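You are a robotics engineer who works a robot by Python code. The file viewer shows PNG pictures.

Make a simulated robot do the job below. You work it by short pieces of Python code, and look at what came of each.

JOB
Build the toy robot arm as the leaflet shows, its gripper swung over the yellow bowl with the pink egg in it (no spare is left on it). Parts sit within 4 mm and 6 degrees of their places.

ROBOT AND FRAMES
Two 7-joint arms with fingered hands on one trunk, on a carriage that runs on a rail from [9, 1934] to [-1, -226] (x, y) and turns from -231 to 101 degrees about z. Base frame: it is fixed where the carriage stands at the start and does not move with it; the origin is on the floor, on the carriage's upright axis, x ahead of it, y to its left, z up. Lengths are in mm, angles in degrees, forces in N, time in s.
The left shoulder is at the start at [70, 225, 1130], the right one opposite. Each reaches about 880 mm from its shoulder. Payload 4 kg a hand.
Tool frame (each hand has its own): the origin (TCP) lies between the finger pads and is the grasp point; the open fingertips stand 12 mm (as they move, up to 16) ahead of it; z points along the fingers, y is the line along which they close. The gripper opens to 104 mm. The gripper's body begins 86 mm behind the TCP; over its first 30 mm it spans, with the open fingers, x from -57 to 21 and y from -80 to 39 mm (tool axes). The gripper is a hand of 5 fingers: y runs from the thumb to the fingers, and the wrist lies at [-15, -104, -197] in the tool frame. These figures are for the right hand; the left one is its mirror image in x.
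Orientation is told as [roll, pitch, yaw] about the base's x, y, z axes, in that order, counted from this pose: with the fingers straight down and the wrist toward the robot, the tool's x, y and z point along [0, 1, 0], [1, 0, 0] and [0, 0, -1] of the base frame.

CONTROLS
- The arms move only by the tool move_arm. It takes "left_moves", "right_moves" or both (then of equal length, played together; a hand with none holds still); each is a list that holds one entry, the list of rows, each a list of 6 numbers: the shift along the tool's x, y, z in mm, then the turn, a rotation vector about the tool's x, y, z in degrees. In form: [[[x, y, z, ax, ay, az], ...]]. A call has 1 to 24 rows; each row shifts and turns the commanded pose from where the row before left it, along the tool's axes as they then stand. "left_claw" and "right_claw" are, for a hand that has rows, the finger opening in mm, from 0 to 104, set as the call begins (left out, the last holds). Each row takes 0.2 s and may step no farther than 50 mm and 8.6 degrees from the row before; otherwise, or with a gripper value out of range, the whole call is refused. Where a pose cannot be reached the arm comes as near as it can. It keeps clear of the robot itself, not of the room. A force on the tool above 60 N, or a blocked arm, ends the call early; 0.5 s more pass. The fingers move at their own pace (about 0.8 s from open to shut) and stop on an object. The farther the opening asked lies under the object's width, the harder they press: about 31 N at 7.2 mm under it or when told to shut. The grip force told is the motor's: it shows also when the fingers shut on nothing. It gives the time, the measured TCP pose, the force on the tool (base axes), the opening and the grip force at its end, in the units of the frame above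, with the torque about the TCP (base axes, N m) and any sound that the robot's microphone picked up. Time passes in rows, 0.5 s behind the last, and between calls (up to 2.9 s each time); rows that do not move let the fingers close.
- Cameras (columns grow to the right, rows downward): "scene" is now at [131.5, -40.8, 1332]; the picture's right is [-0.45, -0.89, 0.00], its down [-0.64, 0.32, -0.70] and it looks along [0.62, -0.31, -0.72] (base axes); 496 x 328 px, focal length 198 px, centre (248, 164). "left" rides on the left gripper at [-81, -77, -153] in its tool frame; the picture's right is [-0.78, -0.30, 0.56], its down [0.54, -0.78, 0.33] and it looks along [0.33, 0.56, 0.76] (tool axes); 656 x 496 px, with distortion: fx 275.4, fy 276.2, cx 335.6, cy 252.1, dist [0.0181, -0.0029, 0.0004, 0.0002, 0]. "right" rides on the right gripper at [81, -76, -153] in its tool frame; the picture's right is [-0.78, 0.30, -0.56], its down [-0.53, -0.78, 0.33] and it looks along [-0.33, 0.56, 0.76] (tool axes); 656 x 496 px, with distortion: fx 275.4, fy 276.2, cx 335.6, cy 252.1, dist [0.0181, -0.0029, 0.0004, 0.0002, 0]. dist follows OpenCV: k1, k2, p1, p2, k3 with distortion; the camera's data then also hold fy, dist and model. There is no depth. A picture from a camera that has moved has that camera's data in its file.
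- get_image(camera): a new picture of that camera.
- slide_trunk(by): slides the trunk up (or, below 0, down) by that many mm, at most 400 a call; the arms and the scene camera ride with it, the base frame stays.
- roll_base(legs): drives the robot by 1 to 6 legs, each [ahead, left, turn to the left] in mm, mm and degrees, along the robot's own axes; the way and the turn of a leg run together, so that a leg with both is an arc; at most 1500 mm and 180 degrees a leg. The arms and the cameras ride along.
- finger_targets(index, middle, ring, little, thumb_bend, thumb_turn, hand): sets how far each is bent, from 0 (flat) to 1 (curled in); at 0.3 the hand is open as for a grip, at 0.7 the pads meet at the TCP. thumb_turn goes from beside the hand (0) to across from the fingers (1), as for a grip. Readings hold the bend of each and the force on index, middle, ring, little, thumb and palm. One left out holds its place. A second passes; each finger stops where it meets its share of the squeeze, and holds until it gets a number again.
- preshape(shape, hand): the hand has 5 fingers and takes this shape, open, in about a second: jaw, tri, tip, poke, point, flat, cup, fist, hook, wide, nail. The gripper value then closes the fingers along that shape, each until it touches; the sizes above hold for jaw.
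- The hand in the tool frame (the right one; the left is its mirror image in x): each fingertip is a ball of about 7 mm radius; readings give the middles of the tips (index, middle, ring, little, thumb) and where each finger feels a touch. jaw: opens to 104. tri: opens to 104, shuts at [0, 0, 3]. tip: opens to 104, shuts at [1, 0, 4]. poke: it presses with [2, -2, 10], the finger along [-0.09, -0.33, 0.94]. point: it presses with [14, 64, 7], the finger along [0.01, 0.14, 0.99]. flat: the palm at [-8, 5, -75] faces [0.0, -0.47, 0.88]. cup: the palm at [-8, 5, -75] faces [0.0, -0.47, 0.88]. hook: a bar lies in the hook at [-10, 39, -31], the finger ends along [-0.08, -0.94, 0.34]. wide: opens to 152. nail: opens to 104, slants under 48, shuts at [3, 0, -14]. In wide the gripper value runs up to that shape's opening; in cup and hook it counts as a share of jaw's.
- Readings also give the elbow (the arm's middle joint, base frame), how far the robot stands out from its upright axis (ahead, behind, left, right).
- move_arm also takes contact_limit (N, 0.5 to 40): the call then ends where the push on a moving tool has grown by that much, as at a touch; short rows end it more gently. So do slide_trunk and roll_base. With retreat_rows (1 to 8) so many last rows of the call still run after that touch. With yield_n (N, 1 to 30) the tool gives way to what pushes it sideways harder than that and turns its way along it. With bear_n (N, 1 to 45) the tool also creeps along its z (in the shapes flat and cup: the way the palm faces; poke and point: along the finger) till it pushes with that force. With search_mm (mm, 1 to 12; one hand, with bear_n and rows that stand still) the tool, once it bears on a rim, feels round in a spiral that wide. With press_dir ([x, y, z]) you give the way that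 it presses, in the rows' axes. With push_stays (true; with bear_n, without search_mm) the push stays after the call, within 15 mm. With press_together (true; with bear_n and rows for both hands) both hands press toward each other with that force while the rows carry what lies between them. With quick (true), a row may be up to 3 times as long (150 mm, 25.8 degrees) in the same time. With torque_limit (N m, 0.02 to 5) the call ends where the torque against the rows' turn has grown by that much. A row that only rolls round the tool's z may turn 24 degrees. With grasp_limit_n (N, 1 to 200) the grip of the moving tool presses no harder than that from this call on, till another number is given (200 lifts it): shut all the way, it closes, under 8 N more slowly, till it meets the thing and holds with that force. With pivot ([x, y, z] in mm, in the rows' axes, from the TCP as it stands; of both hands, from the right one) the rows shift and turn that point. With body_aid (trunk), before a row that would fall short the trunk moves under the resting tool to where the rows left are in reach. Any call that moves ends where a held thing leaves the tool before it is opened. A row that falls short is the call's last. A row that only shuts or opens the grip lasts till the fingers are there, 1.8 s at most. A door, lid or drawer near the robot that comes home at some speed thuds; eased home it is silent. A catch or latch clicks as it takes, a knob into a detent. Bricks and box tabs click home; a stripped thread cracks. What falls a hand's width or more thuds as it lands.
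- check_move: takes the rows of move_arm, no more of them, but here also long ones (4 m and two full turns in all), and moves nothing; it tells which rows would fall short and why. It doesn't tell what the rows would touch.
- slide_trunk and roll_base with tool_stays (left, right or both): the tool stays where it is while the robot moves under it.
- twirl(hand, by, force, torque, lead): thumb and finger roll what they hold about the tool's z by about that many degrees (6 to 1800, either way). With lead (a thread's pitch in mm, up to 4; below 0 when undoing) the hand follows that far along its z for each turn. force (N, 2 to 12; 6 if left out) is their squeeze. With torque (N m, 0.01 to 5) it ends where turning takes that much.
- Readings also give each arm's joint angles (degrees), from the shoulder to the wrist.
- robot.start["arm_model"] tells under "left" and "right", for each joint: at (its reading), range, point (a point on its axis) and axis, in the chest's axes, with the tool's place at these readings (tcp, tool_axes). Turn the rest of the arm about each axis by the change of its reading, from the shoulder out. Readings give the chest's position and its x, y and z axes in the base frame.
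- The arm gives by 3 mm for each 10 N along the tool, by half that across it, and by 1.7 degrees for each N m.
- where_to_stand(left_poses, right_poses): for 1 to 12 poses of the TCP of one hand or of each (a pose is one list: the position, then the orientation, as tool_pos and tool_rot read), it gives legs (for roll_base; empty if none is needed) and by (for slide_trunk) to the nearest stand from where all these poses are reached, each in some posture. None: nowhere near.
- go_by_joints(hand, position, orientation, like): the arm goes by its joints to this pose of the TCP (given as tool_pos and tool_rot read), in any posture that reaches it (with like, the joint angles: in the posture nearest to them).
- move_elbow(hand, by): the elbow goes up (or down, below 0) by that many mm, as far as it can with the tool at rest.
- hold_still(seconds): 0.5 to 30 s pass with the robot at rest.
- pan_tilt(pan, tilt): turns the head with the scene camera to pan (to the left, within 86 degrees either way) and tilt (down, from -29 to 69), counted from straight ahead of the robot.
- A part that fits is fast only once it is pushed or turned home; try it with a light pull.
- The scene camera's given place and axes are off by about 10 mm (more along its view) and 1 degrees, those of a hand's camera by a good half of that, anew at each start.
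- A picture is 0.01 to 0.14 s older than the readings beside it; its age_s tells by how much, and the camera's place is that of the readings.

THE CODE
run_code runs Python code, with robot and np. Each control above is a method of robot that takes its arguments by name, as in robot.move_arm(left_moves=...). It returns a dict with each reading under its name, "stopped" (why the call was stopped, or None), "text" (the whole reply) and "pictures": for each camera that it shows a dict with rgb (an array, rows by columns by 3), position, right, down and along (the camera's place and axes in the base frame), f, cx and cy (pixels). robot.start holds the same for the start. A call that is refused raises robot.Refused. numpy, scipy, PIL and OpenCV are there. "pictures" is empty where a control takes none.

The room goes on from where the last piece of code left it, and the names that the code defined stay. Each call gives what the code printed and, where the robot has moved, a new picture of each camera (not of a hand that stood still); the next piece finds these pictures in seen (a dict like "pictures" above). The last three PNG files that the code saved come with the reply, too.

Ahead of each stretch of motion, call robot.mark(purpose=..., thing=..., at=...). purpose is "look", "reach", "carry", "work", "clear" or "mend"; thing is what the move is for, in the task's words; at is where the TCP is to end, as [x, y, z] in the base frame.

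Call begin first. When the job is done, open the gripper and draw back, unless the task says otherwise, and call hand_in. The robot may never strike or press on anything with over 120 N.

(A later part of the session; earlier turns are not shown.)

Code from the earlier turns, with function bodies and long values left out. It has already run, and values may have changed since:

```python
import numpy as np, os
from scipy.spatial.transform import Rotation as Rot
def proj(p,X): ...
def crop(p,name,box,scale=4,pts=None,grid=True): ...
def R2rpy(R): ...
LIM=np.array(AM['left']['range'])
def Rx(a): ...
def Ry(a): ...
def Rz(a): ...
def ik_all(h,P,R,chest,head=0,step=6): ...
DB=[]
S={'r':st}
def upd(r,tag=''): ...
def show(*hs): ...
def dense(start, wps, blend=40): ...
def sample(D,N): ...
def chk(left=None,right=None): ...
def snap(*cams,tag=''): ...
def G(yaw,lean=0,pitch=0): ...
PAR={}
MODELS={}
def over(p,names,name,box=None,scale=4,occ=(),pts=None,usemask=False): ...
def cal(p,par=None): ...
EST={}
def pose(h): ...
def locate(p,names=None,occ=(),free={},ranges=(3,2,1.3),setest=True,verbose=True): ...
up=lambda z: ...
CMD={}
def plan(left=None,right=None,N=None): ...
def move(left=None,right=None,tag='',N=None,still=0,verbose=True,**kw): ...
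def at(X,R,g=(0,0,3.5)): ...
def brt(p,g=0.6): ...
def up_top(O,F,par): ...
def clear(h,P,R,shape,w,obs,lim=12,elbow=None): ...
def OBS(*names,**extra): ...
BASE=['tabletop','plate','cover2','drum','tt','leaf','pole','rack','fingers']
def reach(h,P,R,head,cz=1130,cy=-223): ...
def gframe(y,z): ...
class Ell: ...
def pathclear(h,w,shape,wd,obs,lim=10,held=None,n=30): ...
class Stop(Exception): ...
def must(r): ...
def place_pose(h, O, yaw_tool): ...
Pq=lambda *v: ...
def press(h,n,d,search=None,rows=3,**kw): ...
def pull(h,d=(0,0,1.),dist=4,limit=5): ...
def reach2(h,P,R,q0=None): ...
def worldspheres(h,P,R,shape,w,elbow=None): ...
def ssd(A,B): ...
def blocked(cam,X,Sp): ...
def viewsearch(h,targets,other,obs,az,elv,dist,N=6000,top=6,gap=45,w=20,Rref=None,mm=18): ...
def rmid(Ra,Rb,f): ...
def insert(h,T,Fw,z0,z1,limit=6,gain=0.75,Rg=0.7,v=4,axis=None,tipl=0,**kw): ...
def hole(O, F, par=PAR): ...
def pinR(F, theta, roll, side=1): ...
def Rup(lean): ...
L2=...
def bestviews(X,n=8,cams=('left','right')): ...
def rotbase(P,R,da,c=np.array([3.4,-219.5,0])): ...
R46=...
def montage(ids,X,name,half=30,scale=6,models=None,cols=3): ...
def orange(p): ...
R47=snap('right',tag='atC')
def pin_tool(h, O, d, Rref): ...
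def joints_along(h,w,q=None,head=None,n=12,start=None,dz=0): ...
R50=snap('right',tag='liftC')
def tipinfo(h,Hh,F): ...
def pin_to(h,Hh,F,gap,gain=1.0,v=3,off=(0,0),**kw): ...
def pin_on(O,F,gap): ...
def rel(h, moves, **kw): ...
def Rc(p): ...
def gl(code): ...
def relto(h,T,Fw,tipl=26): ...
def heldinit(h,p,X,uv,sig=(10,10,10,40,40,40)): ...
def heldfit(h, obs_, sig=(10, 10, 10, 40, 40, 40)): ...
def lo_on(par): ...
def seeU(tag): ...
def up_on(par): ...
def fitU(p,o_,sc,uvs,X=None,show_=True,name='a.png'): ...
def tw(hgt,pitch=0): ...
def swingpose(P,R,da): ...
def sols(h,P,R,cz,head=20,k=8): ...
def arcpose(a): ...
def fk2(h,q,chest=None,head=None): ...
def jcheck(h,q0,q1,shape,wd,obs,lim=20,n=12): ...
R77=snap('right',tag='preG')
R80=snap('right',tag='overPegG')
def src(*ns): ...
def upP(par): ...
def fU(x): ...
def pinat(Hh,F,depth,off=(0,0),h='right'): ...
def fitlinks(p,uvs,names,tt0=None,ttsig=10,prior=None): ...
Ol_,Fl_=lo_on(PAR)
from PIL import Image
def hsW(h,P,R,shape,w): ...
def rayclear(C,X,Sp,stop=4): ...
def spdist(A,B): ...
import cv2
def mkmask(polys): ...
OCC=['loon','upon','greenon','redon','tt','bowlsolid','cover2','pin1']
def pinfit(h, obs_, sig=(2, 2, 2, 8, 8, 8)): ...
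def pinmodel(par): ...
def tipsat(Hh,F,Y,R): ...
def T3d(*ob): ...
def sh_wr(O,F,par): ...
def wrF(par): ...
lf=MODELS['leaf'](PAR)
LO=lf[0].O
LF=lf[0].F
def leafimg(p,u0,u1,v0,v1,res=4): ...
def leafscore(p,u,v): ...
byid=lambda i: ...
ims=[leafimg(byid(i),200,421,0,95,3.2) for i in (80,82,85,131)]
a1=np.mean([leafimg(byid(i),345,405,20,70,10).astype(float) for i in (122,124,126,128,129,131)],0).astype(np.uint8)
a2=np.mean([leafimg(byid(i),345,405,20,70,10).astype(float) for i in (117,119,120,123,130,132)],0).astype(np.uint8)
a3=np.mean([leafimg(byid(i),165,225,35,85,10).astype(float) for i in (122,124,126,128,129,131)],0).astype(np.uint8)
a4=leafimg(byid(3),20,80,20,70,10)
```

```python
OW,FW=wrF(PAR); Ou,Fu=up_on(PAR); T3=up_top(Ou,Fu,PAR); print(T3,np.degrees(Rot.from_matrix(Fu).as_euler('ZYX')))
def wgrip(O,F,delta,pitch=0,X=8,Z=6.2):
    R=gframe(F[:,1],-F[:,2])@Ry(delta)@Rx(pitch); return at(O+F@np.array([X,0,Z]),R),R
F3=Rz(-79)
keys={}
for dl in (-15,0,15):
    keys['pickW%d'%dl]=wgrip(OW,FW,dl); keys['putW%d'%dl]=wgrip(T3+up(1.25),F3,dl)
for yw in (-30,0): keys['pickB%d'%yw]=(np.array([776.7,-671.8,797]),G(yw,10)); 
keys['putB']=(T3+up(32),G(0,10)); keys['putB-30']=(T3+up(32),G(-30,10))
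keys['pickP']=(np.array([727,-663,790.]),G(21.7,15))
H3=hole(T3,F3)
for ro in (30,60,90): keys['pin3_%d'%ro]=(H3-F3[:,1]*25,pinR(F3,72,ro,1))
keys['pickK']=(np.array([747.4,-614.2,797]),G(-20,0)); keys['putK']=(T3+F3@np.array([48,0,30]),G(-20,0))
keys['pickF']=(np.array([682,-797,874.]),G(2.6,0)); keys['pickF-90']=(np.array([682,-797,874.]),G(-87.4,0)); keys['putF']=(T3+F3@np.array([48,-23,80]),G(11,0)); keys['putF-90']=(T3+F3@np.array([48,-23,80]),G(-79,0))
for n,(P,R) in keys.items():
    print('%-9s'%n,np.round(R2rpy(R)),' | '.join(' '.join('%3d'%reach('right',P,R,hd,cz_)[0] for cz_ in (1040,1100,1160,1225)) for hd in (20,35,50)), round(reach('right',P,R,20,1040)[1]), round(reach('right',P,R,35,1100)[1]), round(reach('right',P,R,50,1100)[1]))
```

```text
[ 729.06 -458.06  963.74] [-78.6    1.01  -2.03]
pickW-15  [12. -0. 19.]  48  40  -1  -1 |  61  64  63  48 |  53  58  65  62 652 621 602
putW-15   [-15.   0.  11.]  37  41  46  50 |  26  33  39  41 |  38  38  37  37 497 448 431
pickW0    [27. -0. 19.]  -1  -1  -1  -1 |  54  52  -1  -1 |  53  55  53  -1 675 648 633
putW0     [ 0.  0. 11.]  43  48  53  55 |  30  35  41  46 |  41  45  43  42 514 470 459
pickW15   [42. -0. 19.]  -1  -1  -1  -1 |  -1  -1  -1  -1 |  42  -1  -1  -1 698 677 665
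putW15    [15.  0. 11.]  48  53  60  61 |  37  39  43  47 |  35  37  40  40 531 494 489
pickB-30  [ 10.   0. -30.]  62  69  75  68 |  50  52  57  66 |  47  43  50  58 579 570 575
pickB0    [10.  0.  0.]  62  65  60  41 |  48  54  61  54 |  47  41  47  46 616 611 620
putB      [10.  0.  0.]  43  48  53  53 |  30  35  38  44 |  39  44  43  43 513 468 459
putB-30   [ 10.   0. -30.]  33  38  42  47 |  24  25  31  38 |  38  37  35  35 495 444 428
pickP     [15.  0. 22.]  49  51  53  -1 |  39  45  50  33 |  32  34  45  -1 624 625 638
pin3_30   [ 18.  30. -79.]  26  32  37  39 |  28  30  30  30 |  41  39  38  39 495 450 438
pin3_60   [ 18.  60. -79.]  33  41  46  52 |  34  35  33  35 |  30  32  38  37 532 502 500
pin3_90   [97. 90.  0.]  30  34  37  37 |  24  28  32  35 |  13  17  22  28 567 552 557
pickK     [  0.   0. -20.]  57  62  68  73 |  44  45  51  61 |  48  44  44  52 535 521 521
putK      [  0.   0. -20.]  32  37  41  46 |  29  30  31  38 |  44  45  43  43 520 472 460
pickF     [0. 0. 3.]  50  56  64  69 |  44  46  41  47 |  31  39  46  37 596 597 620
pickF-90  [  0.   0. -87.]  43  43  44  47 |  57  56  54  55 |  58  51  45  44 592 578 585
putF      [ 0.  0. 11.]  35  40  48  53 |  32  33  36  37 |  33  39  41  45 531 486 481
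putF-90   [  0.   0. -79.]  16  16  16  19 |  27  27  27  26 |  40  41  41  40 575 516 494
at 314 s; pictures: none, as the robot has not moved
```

```python
print(R80['tips'],R80['grip'],R77['tips'],R77['grip'])
PAR['pin2']=np.array([0.0])
obsW=OBS(*BASE,'loon','upon','greenon','redon','bowlsolid','pin2','blue','knob','pinB')
for dl,pt in ((-15,0),(-15,3),(-18,3),(-12,3)):
    P,R=wgrip(OW,FW,dl,pt,X=5)
    for cz_ in (1040,1070,1100):
        m,L,q,e=reach('right',P,R,20,cz_); print(dl,pt,cz_,round(m),round(L),None if q is None else (np.round(q),np.round(e),clear('right',P,R,'tri',48,obsW,40,e)))
print(clear('right',P,R,'tri',48,{'w':MODELS['wrist'](PAR)},15))
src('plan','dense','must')
```

```text
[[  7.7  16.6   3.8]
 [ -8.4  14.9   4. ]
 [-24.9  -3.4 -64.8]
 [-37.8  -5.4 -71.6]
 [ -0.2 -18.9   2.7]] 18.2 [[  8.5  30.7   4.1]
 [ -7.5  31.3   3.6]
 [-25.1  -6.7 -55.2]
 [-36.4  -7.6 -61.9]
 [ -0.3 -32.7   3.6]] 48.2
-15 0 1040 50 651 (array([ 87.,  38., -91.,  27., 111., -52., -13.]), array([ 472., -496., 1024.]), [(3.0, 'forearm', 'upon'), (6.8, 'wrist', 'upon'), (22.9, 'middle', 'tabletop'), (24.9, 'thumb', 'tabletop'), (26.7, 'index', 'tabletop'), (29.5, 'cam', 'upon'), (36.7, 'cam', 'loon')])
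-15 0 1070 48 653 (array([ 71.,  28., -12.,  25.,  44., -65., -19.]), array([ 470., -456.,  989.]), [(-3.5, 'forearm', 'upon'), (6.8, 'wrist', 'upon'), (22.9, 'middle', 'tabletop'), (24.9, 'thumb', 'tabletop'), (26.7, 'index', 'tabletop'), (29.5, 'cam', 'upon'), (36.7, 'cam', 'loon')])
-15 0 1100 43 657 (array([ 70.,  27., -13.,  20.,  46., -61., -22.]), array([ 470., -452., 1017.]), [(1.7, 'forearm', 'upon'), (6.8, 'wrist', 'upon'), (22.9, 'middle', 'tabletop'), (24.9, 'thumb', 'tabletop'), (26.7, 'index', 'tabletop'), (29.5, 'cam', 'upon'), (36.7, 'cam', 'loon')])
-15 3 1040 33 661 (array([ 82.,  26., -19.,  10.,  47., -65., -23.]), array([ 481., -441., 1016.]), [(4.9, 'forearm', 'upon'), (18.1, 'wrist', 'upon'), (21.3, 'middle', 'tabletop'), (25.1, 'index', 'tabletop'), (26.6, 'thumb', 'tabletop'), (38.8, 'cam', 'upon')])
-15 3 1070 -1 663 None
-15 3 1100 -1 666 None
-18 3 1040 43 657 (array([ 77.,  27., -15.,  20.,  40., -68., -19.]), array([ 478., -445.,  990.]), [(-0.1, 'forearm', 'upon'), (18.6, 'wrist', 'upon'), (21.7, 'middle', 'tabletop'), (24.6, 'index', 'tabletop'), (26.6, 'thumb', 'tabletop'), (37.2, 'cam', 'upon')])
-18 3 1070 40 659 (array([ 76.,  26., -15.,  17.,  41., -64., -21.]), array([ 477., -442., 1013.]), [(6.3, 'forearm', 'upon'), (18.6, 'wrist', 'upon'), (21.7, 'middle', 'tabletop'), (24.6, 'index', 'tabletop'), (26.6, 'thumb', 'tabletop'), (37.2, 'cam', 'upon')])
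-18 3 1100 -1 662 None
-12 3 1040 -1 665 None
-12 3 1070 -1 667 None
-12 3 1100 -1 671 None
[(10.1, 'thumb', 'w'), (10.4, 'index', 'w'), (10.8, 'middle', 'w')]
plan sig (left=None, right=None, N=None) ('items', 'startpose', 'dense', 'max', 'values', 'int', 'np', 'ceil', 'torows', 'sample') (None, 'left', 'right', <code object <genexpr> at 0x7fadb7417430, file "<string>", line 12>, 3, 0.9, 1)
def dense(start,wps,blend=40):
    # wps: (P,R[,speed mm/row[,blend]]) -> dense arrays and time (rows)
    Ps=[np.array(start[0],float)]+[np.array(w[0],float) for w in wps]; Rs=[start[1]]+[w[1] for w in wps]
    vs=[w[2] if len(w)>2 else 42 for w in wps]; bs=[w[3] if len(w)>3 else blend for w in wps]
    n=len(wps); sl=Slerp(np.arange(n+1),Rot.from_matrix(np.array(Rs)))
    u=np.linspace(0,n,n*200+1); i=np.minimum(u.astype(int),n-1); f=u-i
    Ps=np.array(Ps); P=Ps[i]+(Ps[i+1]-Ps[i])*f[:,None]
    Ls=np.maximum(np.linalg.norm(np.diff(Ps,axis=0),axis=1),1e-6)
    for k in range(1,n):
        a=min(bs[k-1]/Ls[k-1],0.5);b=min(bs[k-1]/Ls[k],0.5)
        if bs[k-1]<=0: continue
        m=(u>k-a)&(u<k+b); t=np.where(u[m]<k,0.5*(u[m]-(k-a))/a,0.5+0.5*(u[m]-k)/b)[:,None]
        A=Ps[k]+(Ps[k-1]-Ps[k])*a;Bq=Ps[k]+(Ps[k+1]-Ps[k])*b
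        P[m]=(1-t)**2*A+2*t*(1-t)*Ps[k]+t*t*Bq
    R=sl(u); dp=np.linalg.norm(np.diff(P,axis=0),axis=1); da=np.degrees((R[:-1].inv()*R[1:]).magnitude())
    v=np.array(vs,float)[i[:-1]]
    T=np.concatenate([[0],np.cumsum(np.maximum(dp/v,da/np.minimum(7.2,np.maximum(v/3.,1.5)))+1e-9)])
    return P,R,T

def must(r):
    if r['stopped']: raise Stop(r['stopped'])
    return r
at 314 s; pictures: none, as the robot has not moved
```

```python
obsU=OBS('upon','greenon','loon','pin2','pole','leaf','bowlsolid')
def armclear(h,P,R,hd,cz_,shape='tri',w=48,obs=None,step=12):
    qs,el,L=ik_all(h,P,R,np.array([0,-222,cz_],float),hd,step=step); out=[]
    for q,e in zip(qs,el):
        if q[5]>0 or q[1]>88: continue
        m=np.minimum(q-LIM[:,0],LIM[:,1]-q); m[3]=min(m[3]+25,LIM[3,1]-q[3])
        if m.min()<10: continue
        c=clear(h,P,R,shape,w,obs or obsU,80,e); c=[x for x in c if x[1] in('forearm','wrist','cam','palm')]
        out.append((round(c[0][0]) if c else 80,int(e[1]),int(e[2]),int(m.min())))
    return L,sorted(out,key=lambda x:x[2])
for dl,pt in ((0,0),(0,4),(8,0),(8,4),(-8,4)):
    P,R=wgrip(OW,FW,dl,pt,X=5)
    for hd,cz_ in ((45,1100),(45,1160),(55,1100),(55,1160),(65,1130)):
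        L,o=armclear('right',P,R,hd,cz_); print(dl,pt,hd,cz_,round(L),o[::2])
```

```text
0 0 45 1100 635 [(-27, -419, 948, 33), (-30, -401, 950, 31), (-18, -456, 956, 40), (-12, -472, 966, 44), (-7, -487, 979, 48), (-2, -498, 994, 52), (2, -507, 1012, 56), (7, -512, 1030, 44), (10, -512, 1049, 31), (13, -509, 1068, 17), (5, -360, 1100, 16)]
0 0 45 1160 648 [(-14, -423, 1006, 42), (-11, -436, 1008, 44), (-8, -449, 1013, 47), (-5, -460, 1021, 50), (-1, -470, 1030, 52), (2, -477, 1041, 52), (6, -483, 1054, 48), (9, -485, 1067, 35), (12, -485, 1080, 22), (4, -369, 1095, 18)]
0 0 55 1100 632 [(-31, -399, 943, 30), (-33, -380, 945, 27), (-31, -362, 952, 26), (-29, -346, 962, 25), (-26, -333, 975, 24), (-20, -323, 991, 25), (-16, -316, 1010, 26), (3, -496, 1029, 40), (8, -497, 1049, 30), (11, -494, 1069, 17), (6, -342, 1104, 19)]
0 0 55 1160 645 [(-17, -403, 999, 38), (-15, -417, 1002, 41), (-12, -431, 1008, 44), (-9, -443, 1016, 47), (-5, -454, 1026, 51), (0, -463, 1038, 54), (4, -469, 1052, 48), (7, -472, 1066, 35), (10, -472, 1081, 22), (4, -347, 1098, 12)]
0 0 65 1130 645 [(-23, -384, 982, 34), (-21, -398, 985, 36), (-18, -412, 991, 40), (-15, -424, 999, 43), (-11, -435, 1010, 37), (-7, -443, 1023, 31), (-3, -449, 1037, 24), (1, -453, 1052, 17), (-1, -322, 1070, 12)]
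0 4 45 1100 647 [(-20, -422, 975, 33), (-17, -436, 977, 36), (-13, -449, 982, 38), (-9, -461, 989, 42), (-4, -471, 999, 45), (1, -480, 1011, 48), (4, -485, 1024, 51), (8, -488, 1038, 41), (11, -488, 1052, 28), (14, -486, 1066, 15), (10, -373, 1085, 16)]
0 4 45 1160 660 [(3, -424, 1050, 37), (2, -415, 1050, 37), (2, -411, 1052, 37), (3, -407, 1055, 37), (4, -404, 1058, 37), (5, -402, 1062, 37), (6, -401, 1066, 37), (7, -400, 1071, 37), (8, -401, 1075, 27), (10, -403, 1080, 17)]
0 4 55 1100 643 [(-24, -402, 967, 30), (-22, -417, 969, 32), (-18, -432, 975, 36), (-14, -445, 983, 39), (-8, -456, 994, 42), (-3, -465, 1007, 46), (2, -472, 1022, 49), (6, -475, 1037, 41), (9, -476, 1053, 29), (13, -473, 1068, 15), (12, -352, 1091, 17)]
0 4 55 1160 656 [(-3, -405, 1033, 39), (-2, -413, 1035, 41), (-3, -383, 1038, 36), (-1, -377, 1042, 36), (0, -372, 1048, 36), (2, -369, 1055, 36), (4, -367, 1062, 35), (6, -366, 1070, 27), (8, -368, 1079, 18)]
0 4 65 1130 655 [(-9, -378, 1014, 33), (-9, -370, 1016, 32), (-8, -362, 1019, 31), (-6, -356, 1024, 31), (-5, -351, 1031, 31), (-2, -347, 1038, 25), (0, -345, 1047, 18), (2, -345, 1056, 12), (8, -424, 1067, 19)]
8 0 45 1100 651 [(-14, -437, 975, 36), (-10, -448, 977, 38), (-5, -459, 982, 41), (-1, -468, 989, 44), (2, -477, 998, 47), (-23, -383, 1008, 30), (-20, -380, 1019, 31), (-16, -380, 1031, 33), (-12, -382, 1042, 32), (-8, -386, 1054, 23)]
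8 0 45 1160 666 []
8 0 55 1100 649 [(-21, -418, 970, 33), (-16, -430, 973, 35), (-12, -441, 978, 38), (-30, -374, 985, 26), (-3, -460, 995, 44), (0, -467, 1006, 47), (-21, -359, 1018, 28), (-17, -358, 1031, 29), (-13, -360, 1043, 26), (-10, -365, 1055, 19)]
8 0 55 1160 664 []
8 0 65 1130 664 []
8 4 45 1100 663 []
8 4 45 1160 678 []
8 4 55 1100 661 []
8 4 55 1160 675 []
8 4 65 1130 675 []
-8 4 45 1100 630 [(-19, -402, 951, 31), (-20, -382, 954, 29), (-18, -363, 961, 28), (-18, -346, 972, 28), (-15, -333, 987, 28), (-13, -322, 1004, 30), (-9, -316, 1023, 32), (-2, -313, 1044, 35), (6, -315, 1064, 38), (15, -321, 1084, 33), (20, -331, 1103, 25)]
-8 4 45 1160 642 [(-3, -406, 1002, 39), (-3, -390, 1004, 38), (-2, -437, 1009, 44), (1, -452, 1017, 48), (4, -464, 1028, 51), (8, -474, 1041, 55), (11, -481, 1055, 57), (14, -485, 1071, 52), (17, -486, 1087, 39), (20, -484, 1103, 26), (22, -478, 1117, 11)]
-8 4 55 1100 626 [(-21, -401, 944, 30), (-24, -359, 947, 26), (-24, -339, 956, 25), (-23, -322, 968, 24), (-24, -308, 984, 25), (-22, -298, 1003, 27), (-16, -292, 1024, 29), (-8, -290, 1045, 32), (2, -292, 1068, 36), (12, -299, 1089, 32), (25, -325, 1125, 21), (25, -362, 1149, 10)]
-8 4 55 1160 638 [(-6, -385, 993, 36), (-6, -368, 995, 34), (-8, -352, 1001, 33), (-7, -337, 1010, 32), (-6, -325, 1022, 33), (-4, -316, 1036, 34), (10, -469, 1052, 57), (6, -308, 1070, 37), (16, -475, 1087, 40), (22, -315, 1105, 23), (24, -323, 1121, 16)]
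-8 4 65 1130 636 [(-13, -365, 975, 31), (-16, -348, 977, 29), (-16, -331, 983, 28), (-18, -317, 992, 27), (-18, -305, 1005, 28), (-16, -296, 1020, 29), (-11, -290, 1037, 31), (-4, -288, 1055, 30), (12, -295, 1092, 22), (25, -315, 1124, 17), (25, -345, 1145, 17), (25, -380, 1152, 13)]
at 314 s; pictures: none, as the robot has not moved
```

```python
for dl,pt in ((-12,6),(-15,6),(-18,6),(-15,9),(-20,9),(-25,9),(-20,12)):
    P,R=wgrip(OW,FW,dl,pt,X=6); W=P+R@np.array([-15,-104,-197.])
    print('==',dl,pt,np.round(W), 'put',clear('right',*wgrip(T3+up(1.25),F3,dl,pt,X=6),'tri',40,obsU,30))
    for hd,cz_ in ((35,1100),(35,1140),(45,1130),(45,1170),(55,1170)):
        L,o=armclear('right',P,R,hd,cz_,step=15); print('   ',hd,cz_,round(L),[(x[0],x[2],x[3]) for x in o[::2]])
```

```text
== -12 6 [ 816. -471. 1010.] put [(8.1, 'index', 'upon'), (9.6, 'middle', 'upon'), (11.0, 'thumb', 'upon')]
    35 1100 644 [(-5, 979, 37), (-3, 983, 40), (0, 992, 44), (3, 1006, 48), (8, 1022, 52), (13, 1041, 56), (17, 1060, 47), (20, 1079, 31), (24, 1096, 14)]
    35 1140 651 [(6, 1015, 43), (7, 1019, 46), (9, 1027, 49), (12, 1037, 50), (15, 1050, 50), (16, 1065, 45), (21, 1080, 41), (25, 1095, 28), (27, 1108, 15)]
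    45 1130 634 [(-7, 975, 35), (-10, 978, 33), (-2, 988, 41), (2, 1003, 46), (8, 1022, 51), (14, 1044, 56), (18, 1068, 54), (23, 1092, 38), (27, 1114, 20)]
    45 1170 643 [(5, 1012, 41), (6, 1015, 43), (8, 1024, 47), (12, 1036, 51), (15, 1052, 55), (19, 1071, 57), (22, 1091, 49), (26, 1110, 33), (29, 1128, 15)]
    55 1170 637 [(-3, 1001, 37), (-5, 1005, 35), (-5, 1014, 34), (-6, 1028, 34), (-2, 1046, 36), (5, 1067, 39), (13, 1089, 34), (21, 1111, 25), (30, 1132, 16)]
== -15 6 [ 812. -461. 1013.] put [(7.9, 'index', 'upon'), (9.9, 'middle', 'upon'), (11.0, 'thumb', 'upon')]
    35 1100 638 [(-5, 970, 37), (-3, 974, 39), (0, 984, 43), (4, 999, 47), (9, 1017, 52), (14, 1038, 57), (19, 1060, 54), (23, 1082, 38), (26, 1102, 18)]
    35 1140 645 [(5, 1003, 42), (6, 1008, 45), (8, 1016, 48), (12, 1029, 52), (16, 1045, 55), (19, 1062, 55), (22, 1081, 51), (26, 1099, 34), (29, 1116, 17)]
    45 1130 628 [(-11, 967, 34), (-15, 972, 32), (-15, 983, 32), (-13, 999, 33), (-10, 1021, 35), (-1, 1046, 38), (8, 1072, 42), (17, 1098, 34), (27, 1123, 24)]
    45 1170 636 [(0, 1002, 40), (-3, 1005, 38), (8, 1014, 46), (12, 1028, 51), (16, 1046, 55), (20, 1067, 61), (24, 1090, 57), (28, 1112, 40), (29, 1133, 23)]
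    55 1170 630 [(-8, 992, 36), (-10, 997, 34), (-10, 1008, 34), (-9, 1025, 35), (-2, 1046, 37), (2, 1069, 40), (7, 1095, 34), (16, 1119, 25), (27, 1142, 17)]
== -18 6 [ 809. -451. 1016.] put [(7.8, 'index', 'upon'), (10.1, 'middle', 'upon'), (10.9, 'thumb', 'upon')]
    35 1100 633 [(-9, 962, 36), (-3, 966, 39), (-1, 977, 42), (4, 992, 47), (9, 1012, 52), (16, 1035, 57), (20, 1060, 60), (25, 1084, 41), (29, 1107, 19)]
    35 1140 640 [(1, 994, 41), (5, 998, 44), (8, 1008, 47), (12, 1022, 51), (17, 1039, 56), (20, 1060, 59), (24, 1081, 58), (28, 1102, 42), (30, 1121, 23)]
    45 1130 622 [(-15, 961, 34), (-19, 966, 32), (-20, 978, 32), (-17, 997, 34), (-11, 1021, 36), (-2, 1048, 40), (2, 1077, 44), (10, 1105, 34), (22, 1131, 24)]
    45 1170 630 [(-4, 994, 39), (-8, 997, 38), (-9, 1007, 38), (-7, 1023, 39), (-2, 1043, 41), (5, 1067, 44), (10, 1092, 42), (17, 1117, 31), (27, 1140, 20), (30, 1160, 10)]
    55 1170 624 [(-12, 984, 36), (-16, 991, 34), (-15, 1004, 34), (-11, 1022, 36), (-5, 1046, 38), (-5, 1072, 42), (1, 1100, 34), (11, 1127, 26), (24, 1152, 17)]
== -15 9 [ 823. -458. 1017.] put [(7.2, 'index', 'upon'), (9.2, 'middle', 'upon'), (11.6, 'thumb', 'upon')]
    35 1100 648 [(2, 992, 37), (3, 996, 39), (6, 1004, 42), (11, 1015, 46), (15, 1030, 50), (20, 1046, 52), (24, 1063, 51), (28, 1079, 35), (31, 1094, 19)]
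    35 1140 654 [(14, 1030, 43), (16, 1033, 45), (18, 1039, 46), (13, 1048, 43), (23, 1058, 46), (26, 1070, 46), (29, 1082, 46), (31, 1094, 31), (32, 1105, 15)]
    45 1130 637 [(-5, 984, 34), (-8, 987, 32), (-10, 996, 32), (-10, 1010, 33), (-6, 1028, 35), (1, 1050, 38), (11, 1072, 42), (18, 1095, 35), (28, 1116, 24)]
    45 1170 645 [(7, 1021, 40), (11, 1024, 42), (16, 1031, 45), (19, 1043, 49), (23, 1058, 53), (28, 1075, 55), (31, 1093, 54), (34, 1111, 38), (38, 1128, 21)]
    55 1170 639 [(-1, 1008, 36), (-5, 1012, 34), (-7, 1021, 34), (-5, 1035, 35), (2, 1052, 37), (4, 1073, 40), (9, 1094, 35), (17, 1116, 25), (28, 1135, 16)]
== -20 9 [ 817. -441. 1022.] put [(7.0, 'index', 'upon'), (9.5, 'middle', 'upon'), (11.5, 'thumb', 'upon')]
    35 1100 639 [(-8, 976, 36), (-3, 980, 38), (4, 989, 41), (10, 1003, 45), (16, 1020, 49), (21, 1041, 54), (27, 1063, 59), (31, 1084, 40), (35, 1104, 20)]
    35 1140 646 [(3, 1009, 41), (7, 1012, 43), (13, 1020, 46), (19, 1032, 50), (23, 1048, 54), (28, 1065, 54), (31, 1083, 54), (35, 1101, 44), (38, 1118, 24)]
    45 1130 627 [(-14, 971, 33), (-17, 976, 32), (-16, 988, 32), (-13, 1005, 34), (-7, 1028, 37), (-5, 1053, 41), (-1, 1080, 44), (7, 1106, 34), (19, 1130, 23)]
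    45 1170 635 [(-3, 1004, 39), (-5, 1008, 38), (-6, 1017, 38), (-3, 1032, 39), (2, 1050, 41), (4, 1072, 45), (8, 1095, 42), (15, 1118, 31), (25, 1139, 20)]
    55 1170 628 [(-11, 993, 35), (-13, 999, 34), (-11, 1011, 35), (-6, 1029, 36), (-10, 1052, 39), (-9, 1077, 43), (-1, 1103, 35), (10, 1129, 26), (22, 1152, 17)]
== -25 9 [ 811. -423. 1025.] put [(6.8, 'index', 'upon'), (9.9, 'middle', 'upon'), (11.4, 'thumb', 'upon')]
    35 1100 631 [(-16, 963, 35), (-20, 967, 34), (-21, 976, 35), (4, 992, 43), (13, 1012, 48), (-3, 1036, 42), (-2, 1061, 42), (31, 1086, 43), (13, 1110, 27)]
    35 1140 637 [(-6, 994, 40), (-1, 997, 42), (5, 1006, 45), (13, 1020, 48), (19, 1038, 53), (25, 1059, 57), (30, 1082, 60), (33, 1104, 46), (36, 1125, 25)]
    45 1130 618 [(-23, 960, 33), (-26, 967, 32), (-23, 981, 34), (-15, 1002, 36), (-18, 1028, 39), (-18, 1057, 44), (-11, 1087, 43), (1, 1117, 33), (14, 1143, 23)]
    45 1170 626 [(-12, 991, 39), (-15, 997, 38), (-13, 1009, 39), (-6, 1027, 41), (-11, 1049, 44), (-10, 1075, 48), (-3, 1102, 41), (8, 1128, 30), (18, 1152, 20)]
    55 1170 618 [(-16, 980, 37), (-8, 987, 40), (1, 1002, 44), (12, 1023, 49), (20, 1048, 54), (28, 1077, 59), (33, 1107, 58), (38, 1136, 53), (18, 1166, 18)]
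== -20 12 [ 828. -437. 1025.] put [(6.4, 'index', 'upon'), (8.8, 'middle', 'upon'), (12.1, 'thumb', 'upon')]
    35 1100 649 [(1, 999, 36), (4, 1003, 38), (9, 1010, 41), (14, 1020, 44), (20, 1034, 47), (26, 1049, 51), (31, 1065, 51), (35, 1081, 40), (38, 1095, 21)]
    35 1140 655 [(13, 1037, 43), (16, 1039, 44), (19, 1045, 45), (23, 1053, 45), (27, 1062, 45), (31, 1073, 45), (34, 1085, 45), (37, 1096, 40), (39, 1106, 24)]
    45 1130 637 [(-8, 987, 33), (-13, 991, 32), (-14, 1001, 33), (-10, 1016, 34), (-2, 1035, 37), (-2, 1056, 40), (2, 1079, 44), (9, 1102, 35), (19, 1123, 24)]
    45 1170 644 [(5, 1023, 39), (2, 1025, 38), (1, 1032, 38), (3, 1044, 40), (27, 1059, 51), (33, 1076, 55), (38, 1095, 55), (43, 1114, 48), (46, 1131, 32)]
    55 1170 637 [(-7, 1008, 35), (-10, 1013, 34), (-7, 1023, 35), (-4, 1039, 36), (-7, 1058, 39), (-5, 1079, 42), (2, 1102, 35), (11, 1124, 26), (22, 1144, 17)]
at 314 s; pictures: none, as the robot has not moved
```

```python
S94=snap('scene',tag='arm')
r=S['r']; e=np.array(r['right_elbow']) if 'right_elbow' in r else None; print([k for k in r if 'elbow' in k],e)
P,R=pose('right'); W=P+R@np.array([-15,-104,-197.]); pc=cal(S94)
box=(190,105,360,215); sc=7
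im=Image.fromarray(brt(S94,0.7)['rgb'][box[1]:box[3],box[0]:box[2]]).resize(((box[2]-box[0])*sc,(box[3]-box[1])*sc),Image.BICUBIC)
from PIL import ImageDraw
d=ImageDraw.Draw(im)
def circ(X,rad,col):
    v=X-pc['position']; v/=np.linalg.norm(v); a=np.cross(v,[0,0,1.]); a/=np.linalg.norm(a); b=np.cross(v,a)
    uv=np.array(proj(pc,np.array([X+rad*(a*np.cos(t)+b*np.sin(t)) for t in np.linspace(0,6.283,40)])))[:,:2]
    d.line([tuple((u-np.array(box[:2]))*sc) for u in uv],fill=col)
for f in (0,0.25,0.5,0.75,1): circ(W+(e-W)*f,40+8*f,'cyan')
im.save('a.png')
```

```text
['left_elbow', 'right_elbow'] [ 371.5 -634.5 1117.8]
at 314 s; pictures: a.png
```

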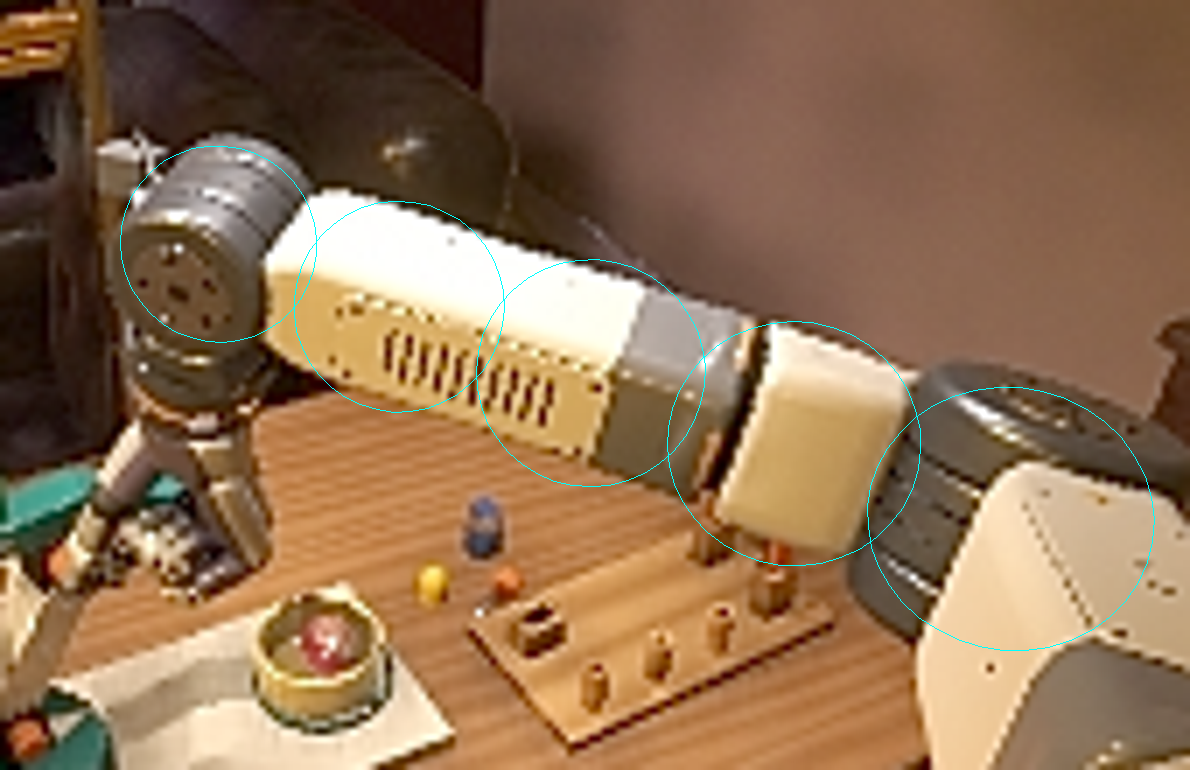

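```python
DL,PT=-12,5
PgW,RgW=wgrip(OW,FW,DL,PT,X=5.5,Z=6.2); print(PgW,R2rpy(RgW))
for hd,cz_ in ((40,1130),(40,1150),(42,1150),(45,1160)):
    L,o=armclear('right',PgW,RgW,hd,cz_,step=15); print('   ',hd,cz_,round(L),[(x[0],x[2],x[3]) for x in o[::2]])
P,R=pose('right')
Ph=np.array([650,-410,1070.]); Rh=rmid(R,RgW,0.55); print(R2rpy(Rh))
w=[(P-Fl_[:,1]*16+up(3),R,8,10),(np.array([640,-385,1010.]),rmid(R,RgW,0.2),25,30),(Ph,Rh,30)]
obsW=OBS(*BASE,'loon','upon','greenon','redon','bowlsolid','pin2','blue','knob','pinB')
pathclear('right',w,'tip',0,obsW,30)
PL,RL=pose('left'); SL=hsW('left',PL,RL,'tri',50)
D=dense(pose('right'),w); Ps,Rs=sample(D,12); print([round(spdist(hsW('right',p_,r_,'tri',104),SL)) for p_,r_ in zip(Ps,Rs)])
print(clear('right',Ph,Rh,'tri',104,obsW,50))
joints_along('right',w,n=6)
print(armclear('right',Ph,Rh,42,1150))
```

```text
[ 871.45 -378.24  814.71] [15.26  4.79 20.31]
    40 1130 637 [(-5, 980, 36), (-7, 985, 35), (-8, 995, 35), (-6, 1011, 35), (-1, 1030, 37), (5, 1052, 40), (13, 1074, 43), (21, 1097, 32), (26, 1117, 20)]
    40 1150 641 [(0, 998, 39), (-1, 1002, 38), (-2, 1011, 37), (0, 1025, 38), (4, 1042, 40), (9, 1061, 42), (16, 1082, 42), (24, 1102, 30), (26, 1121, 19)]
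    42 1150 638 [(-1, 992, 38), (-4, 996, 37), (-4, 1005, 36), (-3, 1019, 37), (1, 1037, 38), (7, 1058, 41), (14, 1080, 43), (22, 1101, 31), (26, 1121, 20)]
    45 1160 637 [(-1, 996, 39), (0, 999, 42), (3, 1008, 46), (7, 1022, 50), (11, 1040, 55), (15, 1061, 60), (20, 1084, 51), (24, 1106, 35), (26, 1127, 17)]
[ 25.22  20.96 -21.42]
path: [(0.5, ('index', 'pin2'), 0), (0.6, ('thumb', 'pin2'), 0), (15.1, ('index', 'loon'), 0), (15.2, ('thumb', 'loon'), 0), (17.3, ('thumb', 'upon'), 0), (21.1, ('index', 'upon'), 0)]
[79, 83, 89, 90, 85, 86, 89, 94, 101, 110, 120, 125]
[]
[ 664. -370.  960.] [ 49.  63. -46.  97.  69. -85. 136.] [ 368. -644. 1128.] 467
[ 651. -377.  981.] [ 51.  68. -47. 101.  71. -84. 130.] [ 358. -659. 1146.] 449
[ 643. -387. 1013.] [ 52.  71. -45. 104.  72. -84. 116.] [ 349. -671. 1160.] 438
[ 644. -396. 1035.] [ 54.  73. -45. 104.  74. -82. 101.] [ 344. -677. 1171.] 438
[ 648. -405. 1058.] [ 59.  75. -47. 102.  77. -79.  85.] [ 341. -682. 1184.] 445
[ 650. -410. 1070.] [ 62.  76. -49. 101.  79. -78.  77.] [ 339. -684. 1191.] 449
(np.float64(422.0902428994025), [(80, -621, 1060, 10), (80, -182, 1225, 12), (80, -184, 1276, 22), (80, -197, 1323, 30), (80, -219, 1366, 30), (80, -251, 1402, 29), (80, -289, 1430, 20), (80, -334, 1449, 11)])
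at 314 s; pictures: none, as the robot has not moved
```

```python
print(LIM.T)
Ph=np.array([815,-400,1060.]); Rh=rmid(R,RgW,0.9)
w=[(P-Fl_[:,1]*16+up(3),R,8,10),(np.array([645,-395,1020.]),rmid(R,RgW,0.15),25,30),(np.array([700,-410,1065.]),rmid(R,RgW,0.5),35,40),(Ph,Rh,40)]
pathclear('right',w,'tip',0,obsW,40)
q_=joints_along('right',w,n=8)
print(armclear('right',Ph,Rh,42,1150)); print(clear('right',Ph,Rh,'tri',104,obsW,60))
rows=plan(None,w); print(len(rows['right']))
```

```text
[[ -66.  -23. -147.    2. -164. -115. -172.]
 [ 170.  147.  147.  144.  164.  115.  172.]]
path: [(1.4, ('index', 'pin2'), 0), (1.5, ('thumb', 'pin2'), 0), (16.0, ('index', 'loon'), 0), (16.1, ('thumb', 'loon'), 0), (18.1, ('thumb', 'upon'), 0), (21.9, ('index', 'upon'), 0), (33.1, ('thumb', 'greenon'), 0), (33.3, ('middle', 'pin2'), 0), (37.4, ('middle', 'upon'), 0)]
[ 664. -371.  960.] [ 48.  63. -45.  97.  69. -85. 136.] [ 367. -644. 1128.] 466
[ 650. -386.  996.] [ 48.  67. -41. 102.  71. -87. 127.] [ 355. -661. 1142.] 448
[ 660. -398. 1031.] [ 50.  68. -38. 100.  71. -88. 109.] [ 355. -663. 1149.] 455
[ 682. -405. 1049.] [ 54.  67. -39.  95.  71. -86.  90.] [ 365. -655. 1153.] 477
[ 711. -408. 1061.] [ 60.  64. -42.  87.  72. -83.  70.] [ 381. -642. 1158.] 507
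[ 751. -406. 1063.] [ 65.  58. -43.  75.  71. -80.  48.] [ 406. -612. 1157.] 549
[ 794. -402. 1061.] [ 71.  51. -45.  59.  72. -77.  24.] [ 433. -574. 1165.] 594
[ 815. -400. 1060.] [ 75.  46. -47.  49.  74. -75.  11.] [ 447. -550. 1176.] 617
(np.float64(578.5015081498094), [(80, -474, 1054, 11), (80, -503, 1068, 16), (80, -528, 1087, 22), (80, -548, 1112, 28), (80, -563, 1140, 35), (80, -269, 1171, 13), (80, -571, 1172, 21), (80, -264, 1203, 19), (80, -266, 1236, 25), (80, -274, 1268, 31), (80, -289, 1296, 38), (80, -309, 1321, 37), (80, -335, 1340, 30), (80, -363, 1353, 23), (80, -395, 1360, 16)])
[]
17
at 314 s; pictures: none, as the robot has not moved
```

```python
robot.mark(purpose='reach',thing='wrist part',at=[float(x) for x in PgW])
EST['right']=CMD['right'] if CMD.get('right') is not None else EST['right']
Ph=np.array([800,-402,1055.])
w=[(P-Fl_[:,1]*16+up(3),R,8,10),(np.array([645,-395,1020.]),rmid(R,RgW,0.15),25,30),(np.array([700,-410,1062.]),rmid(R,RgW,0.5),35,40),(Ph,Rh,40)]
must(move(right=w))
L95=snap('left',tag='afterpin2')
r=robot.roll_base(legs=[[0,0,22]],tool_stays='right'); upd(r); print(r['text'][:300]); 
for h in ('left','right'): CMD[h]=None; EST[h]=None
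show('right'); show('left')
```

```text
t 318.2 stopped: None chest [-1.3, -221.9, 1226.5] [-3.5, -222.8, 19.9]
right [799.6, -401.5, 1057.1] [18.5, 7.9, 11.2] F [0.1, -0.3, -0.5] M [0.0, 0.02, -0.04] w 0.0 gf 11.9 tip ff [0.0, 0.1, 0.1, 0.0, 0.1, 0.1] 
   q [70.5, 48.4, -42.5, 55.7, 71.8, -76.7, 13.4] el [440.1, -565.2, 1161.9]
time: 322.0
left_tool_pos: [678.6, 46.6, 934.6]
left_tool_rot: [8.3, -17.9, -12.9]
left_ft_force: [-0.5, 0.5, 0.6]
left_moment: [-0.04, -0.03, 0.02]
left_grip_width: 49.8
left_gripper_force: 0.1
left_shape: tri
left_bend: [0.51, 0.51, 0.95, 0.96, 0.51, 1.0]
left_finger forces: [0.0, 0.0, 0.0, 0.0, 0
t 322.0 stopped: None chest [-1.1, -221.9, 1226.3] [-4.2, -220.6, 41.6]
right [798.6, -407.6, 1056.2] [18.5, 7.8, 10.8] F [-0.1, -0.8, 0.2] M [0.05, -0.02, 0.02] w 0.0 gf 12.2 tip ff [0.0, 0.1, 0.1, 0.1, 0.1, 0.0] 
   q [39.6, 93.6, -39.2, 72.0, 103.3, -59.2, 14.9] el [428.3, -596.1, 1241.0]
t 322.0 stopped: None chest [-1.1, -221.9, 1226.3] [-4.2, -220.6, 41.6]
left [678.6, 46.6, 934.6] [8.3, -17.9, -12.9] F [-0.5, 0.5, 0.6] M [-0.04, -0.03, 0.02] w 49.8 gf 0.1 tri ff [0.0, 0.0, 0.0, 0.0, 0.0, 0.0] 
   q [72.9, -14.8, -83.9, 38.9, 58.6, -29.1, 5.9] el [204.2, 118.0, 1133.6]
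at 322 s; pictures: scene, right, left
```

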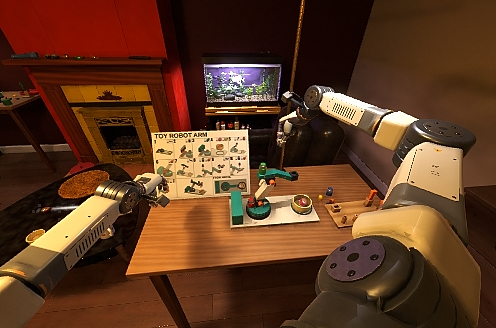

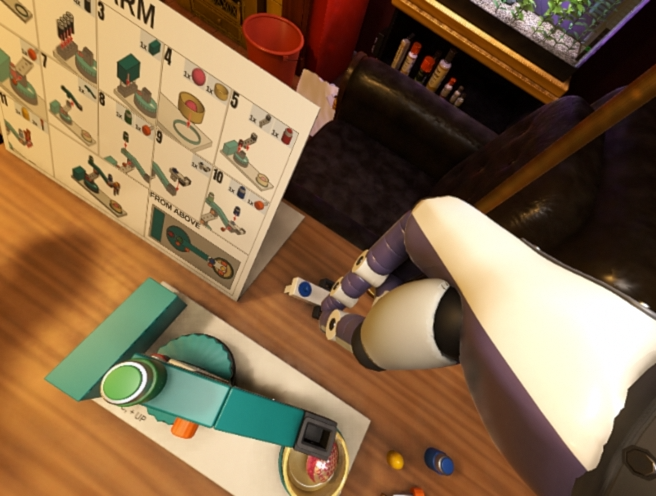

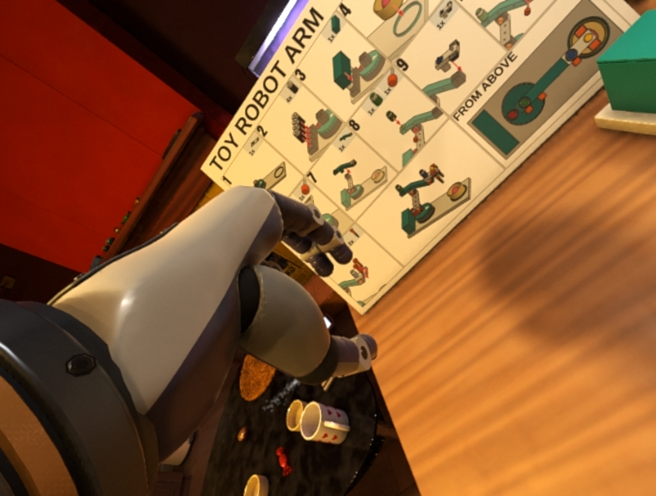

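```python
P,R=pose('right'); print(clear('right',P-up(76),R,'tri',104,obsW,60))
PL,RL=pose('left'); print(clear('left',PL-up(76),RL,'tri',50,obsW,80))
r=robot.preshape(shape='tri',hand='right'); upd(r)
r=robot.slide_trunk(by=-76); upd(r)
for h in ('left','right'): CMD[h]=None; EST[h]=None
show('right'); show('left')
R96=snap('right',tag='hoverW'); R96['mask']=R77['mask']|R46['mask']
locate(R96,['plate','leaf','cover2','drum'],occ=OCC,ranges=(8,5,3,2,1.3))
over(R96,['plate','leaf','cover2','wrist','upon','greenon','pin2'],'a.png',box=(0,0,656,496),scale=2,occ=OCC+['wrist'],usemask=True)
```

```text
[(8.9, 'thumb', 'upon'), (44.2, 'thumb', 'loon'), (59.1, 'thumb', 'pin2')]
[(58.4, 'thumb', 'tabletop'), (77.2, 'index', 'tabletop'), (79.8, 'middle', 'tabletop')]
t 324.5 stopped: None chest [-1.7, -222.2, 1151.9] [-4.2, -220.5, 41.7]
right [797.3, -407.5, 981.3] [18.5, 7.8, 10.8] F [0.6, -0.4, -0.1] M [0.0, 0.01, 0.02] w 96.3 gf 0.1 tri ff [0.0, 0.0, 0.1, 0.0, 0.0, 0.0] 
   q [37.4, 93.8, -37.4, 72.1, 103.7, -58.9, 14.8] el [430.3, -594.3, 1169.1]
t 324.5 stopped: None chest [-1.7, -222.2, 1151.9] [-4.2, -220.5, 41.7]
left [676.7, 45.1, 860.0] [8.3, -18.0, -12.9] F [0.7, -0.3, 0.5] M [-0.01, 0.02, 0.04] w 49.8 gf 0.1 tri ff [0.0, 0.0, 0.0, 0.1, 0.1, 0.0] 
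   q [72.8, -14.9, -84.0, 38.7, 58.7, -28.9, 5.9] el [204.0, 117.7, 1057.7]
rms [(135, 363, 0.25)]
  i_135 [ 0.5   0.87  0.46 -0.07  0.13 -0.01] +- [0.19 0.28 0.17 0.05 0.03 0.02]
  tool [ 798.62 -408.72  981.71] [18.46  7.74 10.82] | minus est [ 1.32 -1.22  0.41] | minus reading [ 1.32 -1.22  0.41]
at 325 s; pictures: scene, right, left, a.png
```

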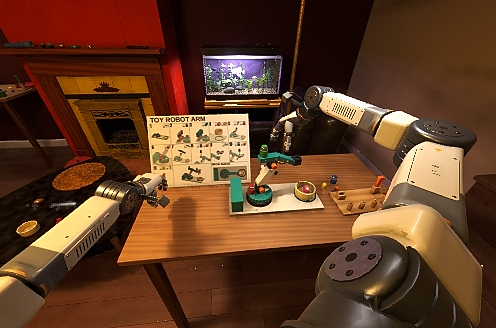

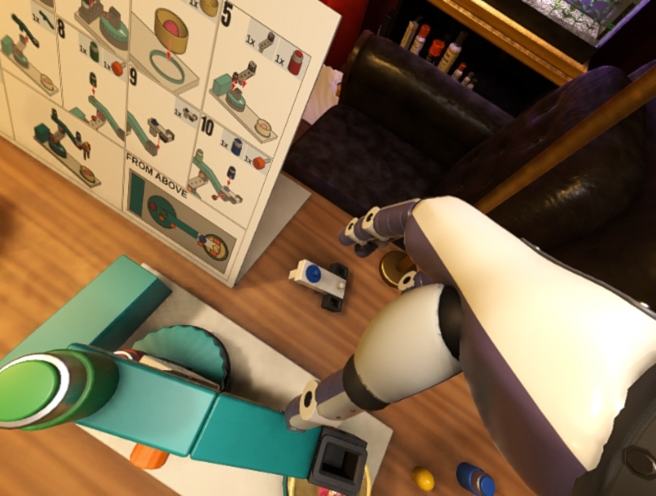

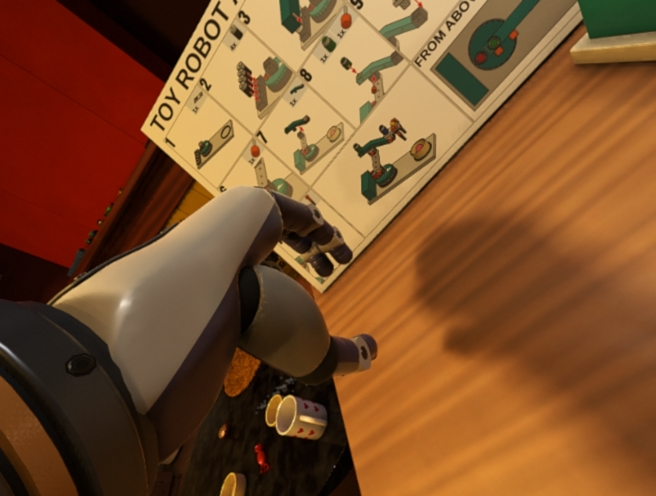

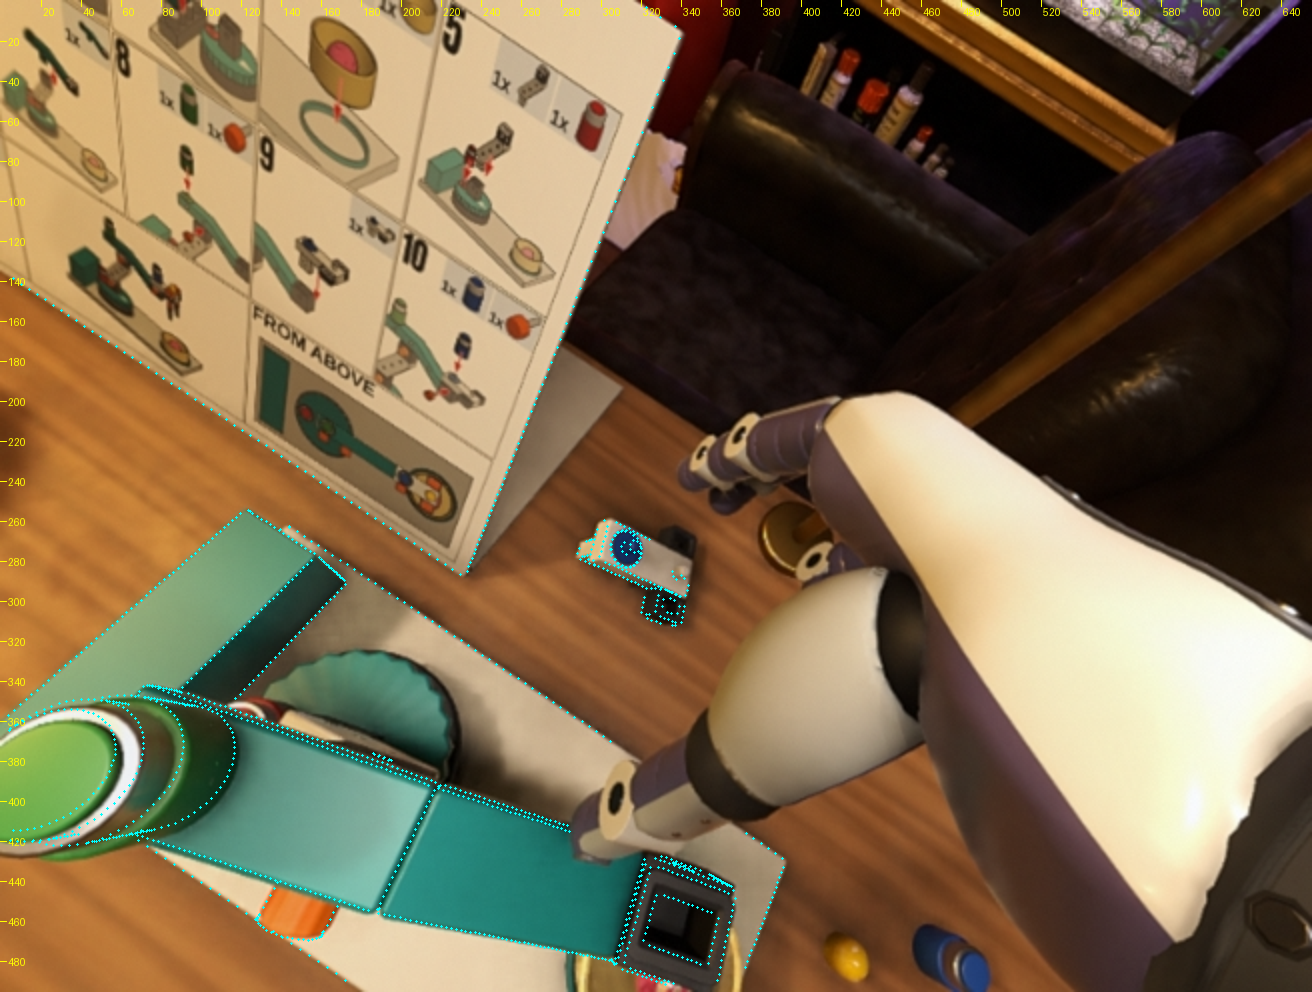

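```python
Ppre=PgW-RgW[:,2]*40
w=[(np.array([860,-392,945.]),RgW,22,40),(Ppre,RgW,18)]
pathclear('right',w,'tri',60,obsW,45)
q_=joints_along('right',w+[(PgW,RgW,10)],n=8)
chk(right=w+[(PgW,RgW,20)])
```

```text
path: [(24.4, ('thumb', 'upon'), 0), (40.3, ('little', 'pole'), 29), (41.0, ('palm', 'pole'), 29)]
[ 818. -403.  970.] [ 35.  88. -30.  66.  99. -62.   9.] [ 447. -578. 1142.] 576
[ 848. -395.  948.] [ 46.  78. -32.  55.  91. -67.  -2.] [ 474. -542. 1107.] 605
[ 864. -391.  919.] [ 50.  72. -33.  47.  89. -66.  -8.] [ 486. -518. 1091.] 621
[ 871. -389.  888.] [ 49.  69. -32.  42.  88. -64. -12.] [ 491. -504. 1079.] 630
[ 875. -386.  858.] [ 48.  66. -31.  37.  88. -62. -15.] [ 495. -490. 1066.] 638
[ 876. -384.  840.] [ 48.  65. -32.  36.  89. -60. -17.] [ 496. -485. 1060.] 640
[ 873. -380.  823.] [ 45.  63. -30.  36.  88. -58. -17.] [ 494. -483. 1051.] 641
[ 871. -378.  815.] [ 44.  63. -29.  36.  88. -58. -17.] [ 493. -482. 1047.] 641
check (12 rows): every row is in reach
right fingertips at the last pose, as now bent (base frame): [[922.0, -348.0, 808.0], [928.0, -364.0, 802.0], [882.0, -414.0, 860.0], [885.0, -426.0, 863.0], [816.0, -397.0, 816.0]]
at 327 s; pictures: scene
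```

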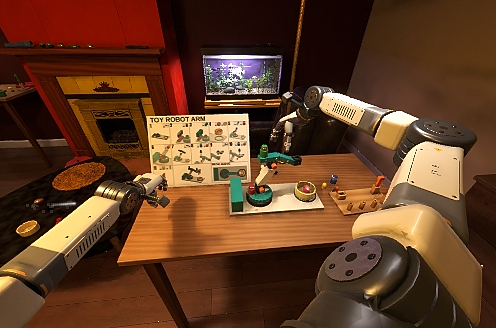

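```python
must(move(right=w,right_claw=48))
R97=snap('right',tag='preW'); R97['mask']=R77['mask']
locate(R97,['leaf','wrist','plate'],occ=OCC+['wrist'],ranges=(6,4,3,2,1.3))
over(R97,['plate','leaf','wrist','upon'],'a.png',box=(0,100,500,496),scale=2.5,occ=OCC+['wrist'],usemask=True)
P,R=pose('right'); e=np.array(S['r']['right_elbow']); print(clear('right',P,R,'tri',48,obsU,60,e)); print(clear('right',PgW,RgW,'tri',48,obsU,60,e+np.array([-2,5,-18])))
S97=snap('scene',tag='preW'); crop(brt(S97,0.7),'b.png',(230,100,400,220),7)
```

```text
(off target by [-1.72  1.7  -0.97] 0.2 )
t 331.2 stopped: None chest [-1.2, -222.2, 1151.8] [-4.2, -220.6, 41.7]
right [876.4, -385.3, 852.2] [15.4, 4.9, 20.3] F [1.0, -0.4, -0.6] M [-0.01, -0.04, -0.02] w 47.9 gf 0.1 tri ff [0.1, 0.0, 0.0, 0.0, 0.1, 0.0] 
   q [49.4, 64.6, -31.4, 35.7, 87.6, -61.5, -16.7] el [496.9, -483.0, 1066.8]
rms [(136, 351, 0.34)]
  i_136 [-0.16  1.85  0.16 -0.24  0.08  0.12] +- [0.12 0.24 0.15 0.06 0.03 0.03]
  tool [ 876.98 -387.79  851.72] [15.45  4.74 20.34] | minus est [ 0.58 -2.49 -0.48] | minus reading [ 0.58 -2.49 -0.48]
[(40.4, 'little', 'pole'), (41.1, 'palm', 'pole'), (46.2, 'forearm', 'upon'), (55.3, 'wrist', 'upon'), (55.8, 'ring', 'pole')]
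[(12.8, 'forearm', 'upon'), (26.1, 'wrist', 'upon'), (46.9, 'cam', 'upon'), (51.2, 'little', 'pole'), (51.9, 'palm', 'pole'), (55.6, 'cam', 'loon')]
at 331 s; pictures: scene, right, a.png, b.png
```

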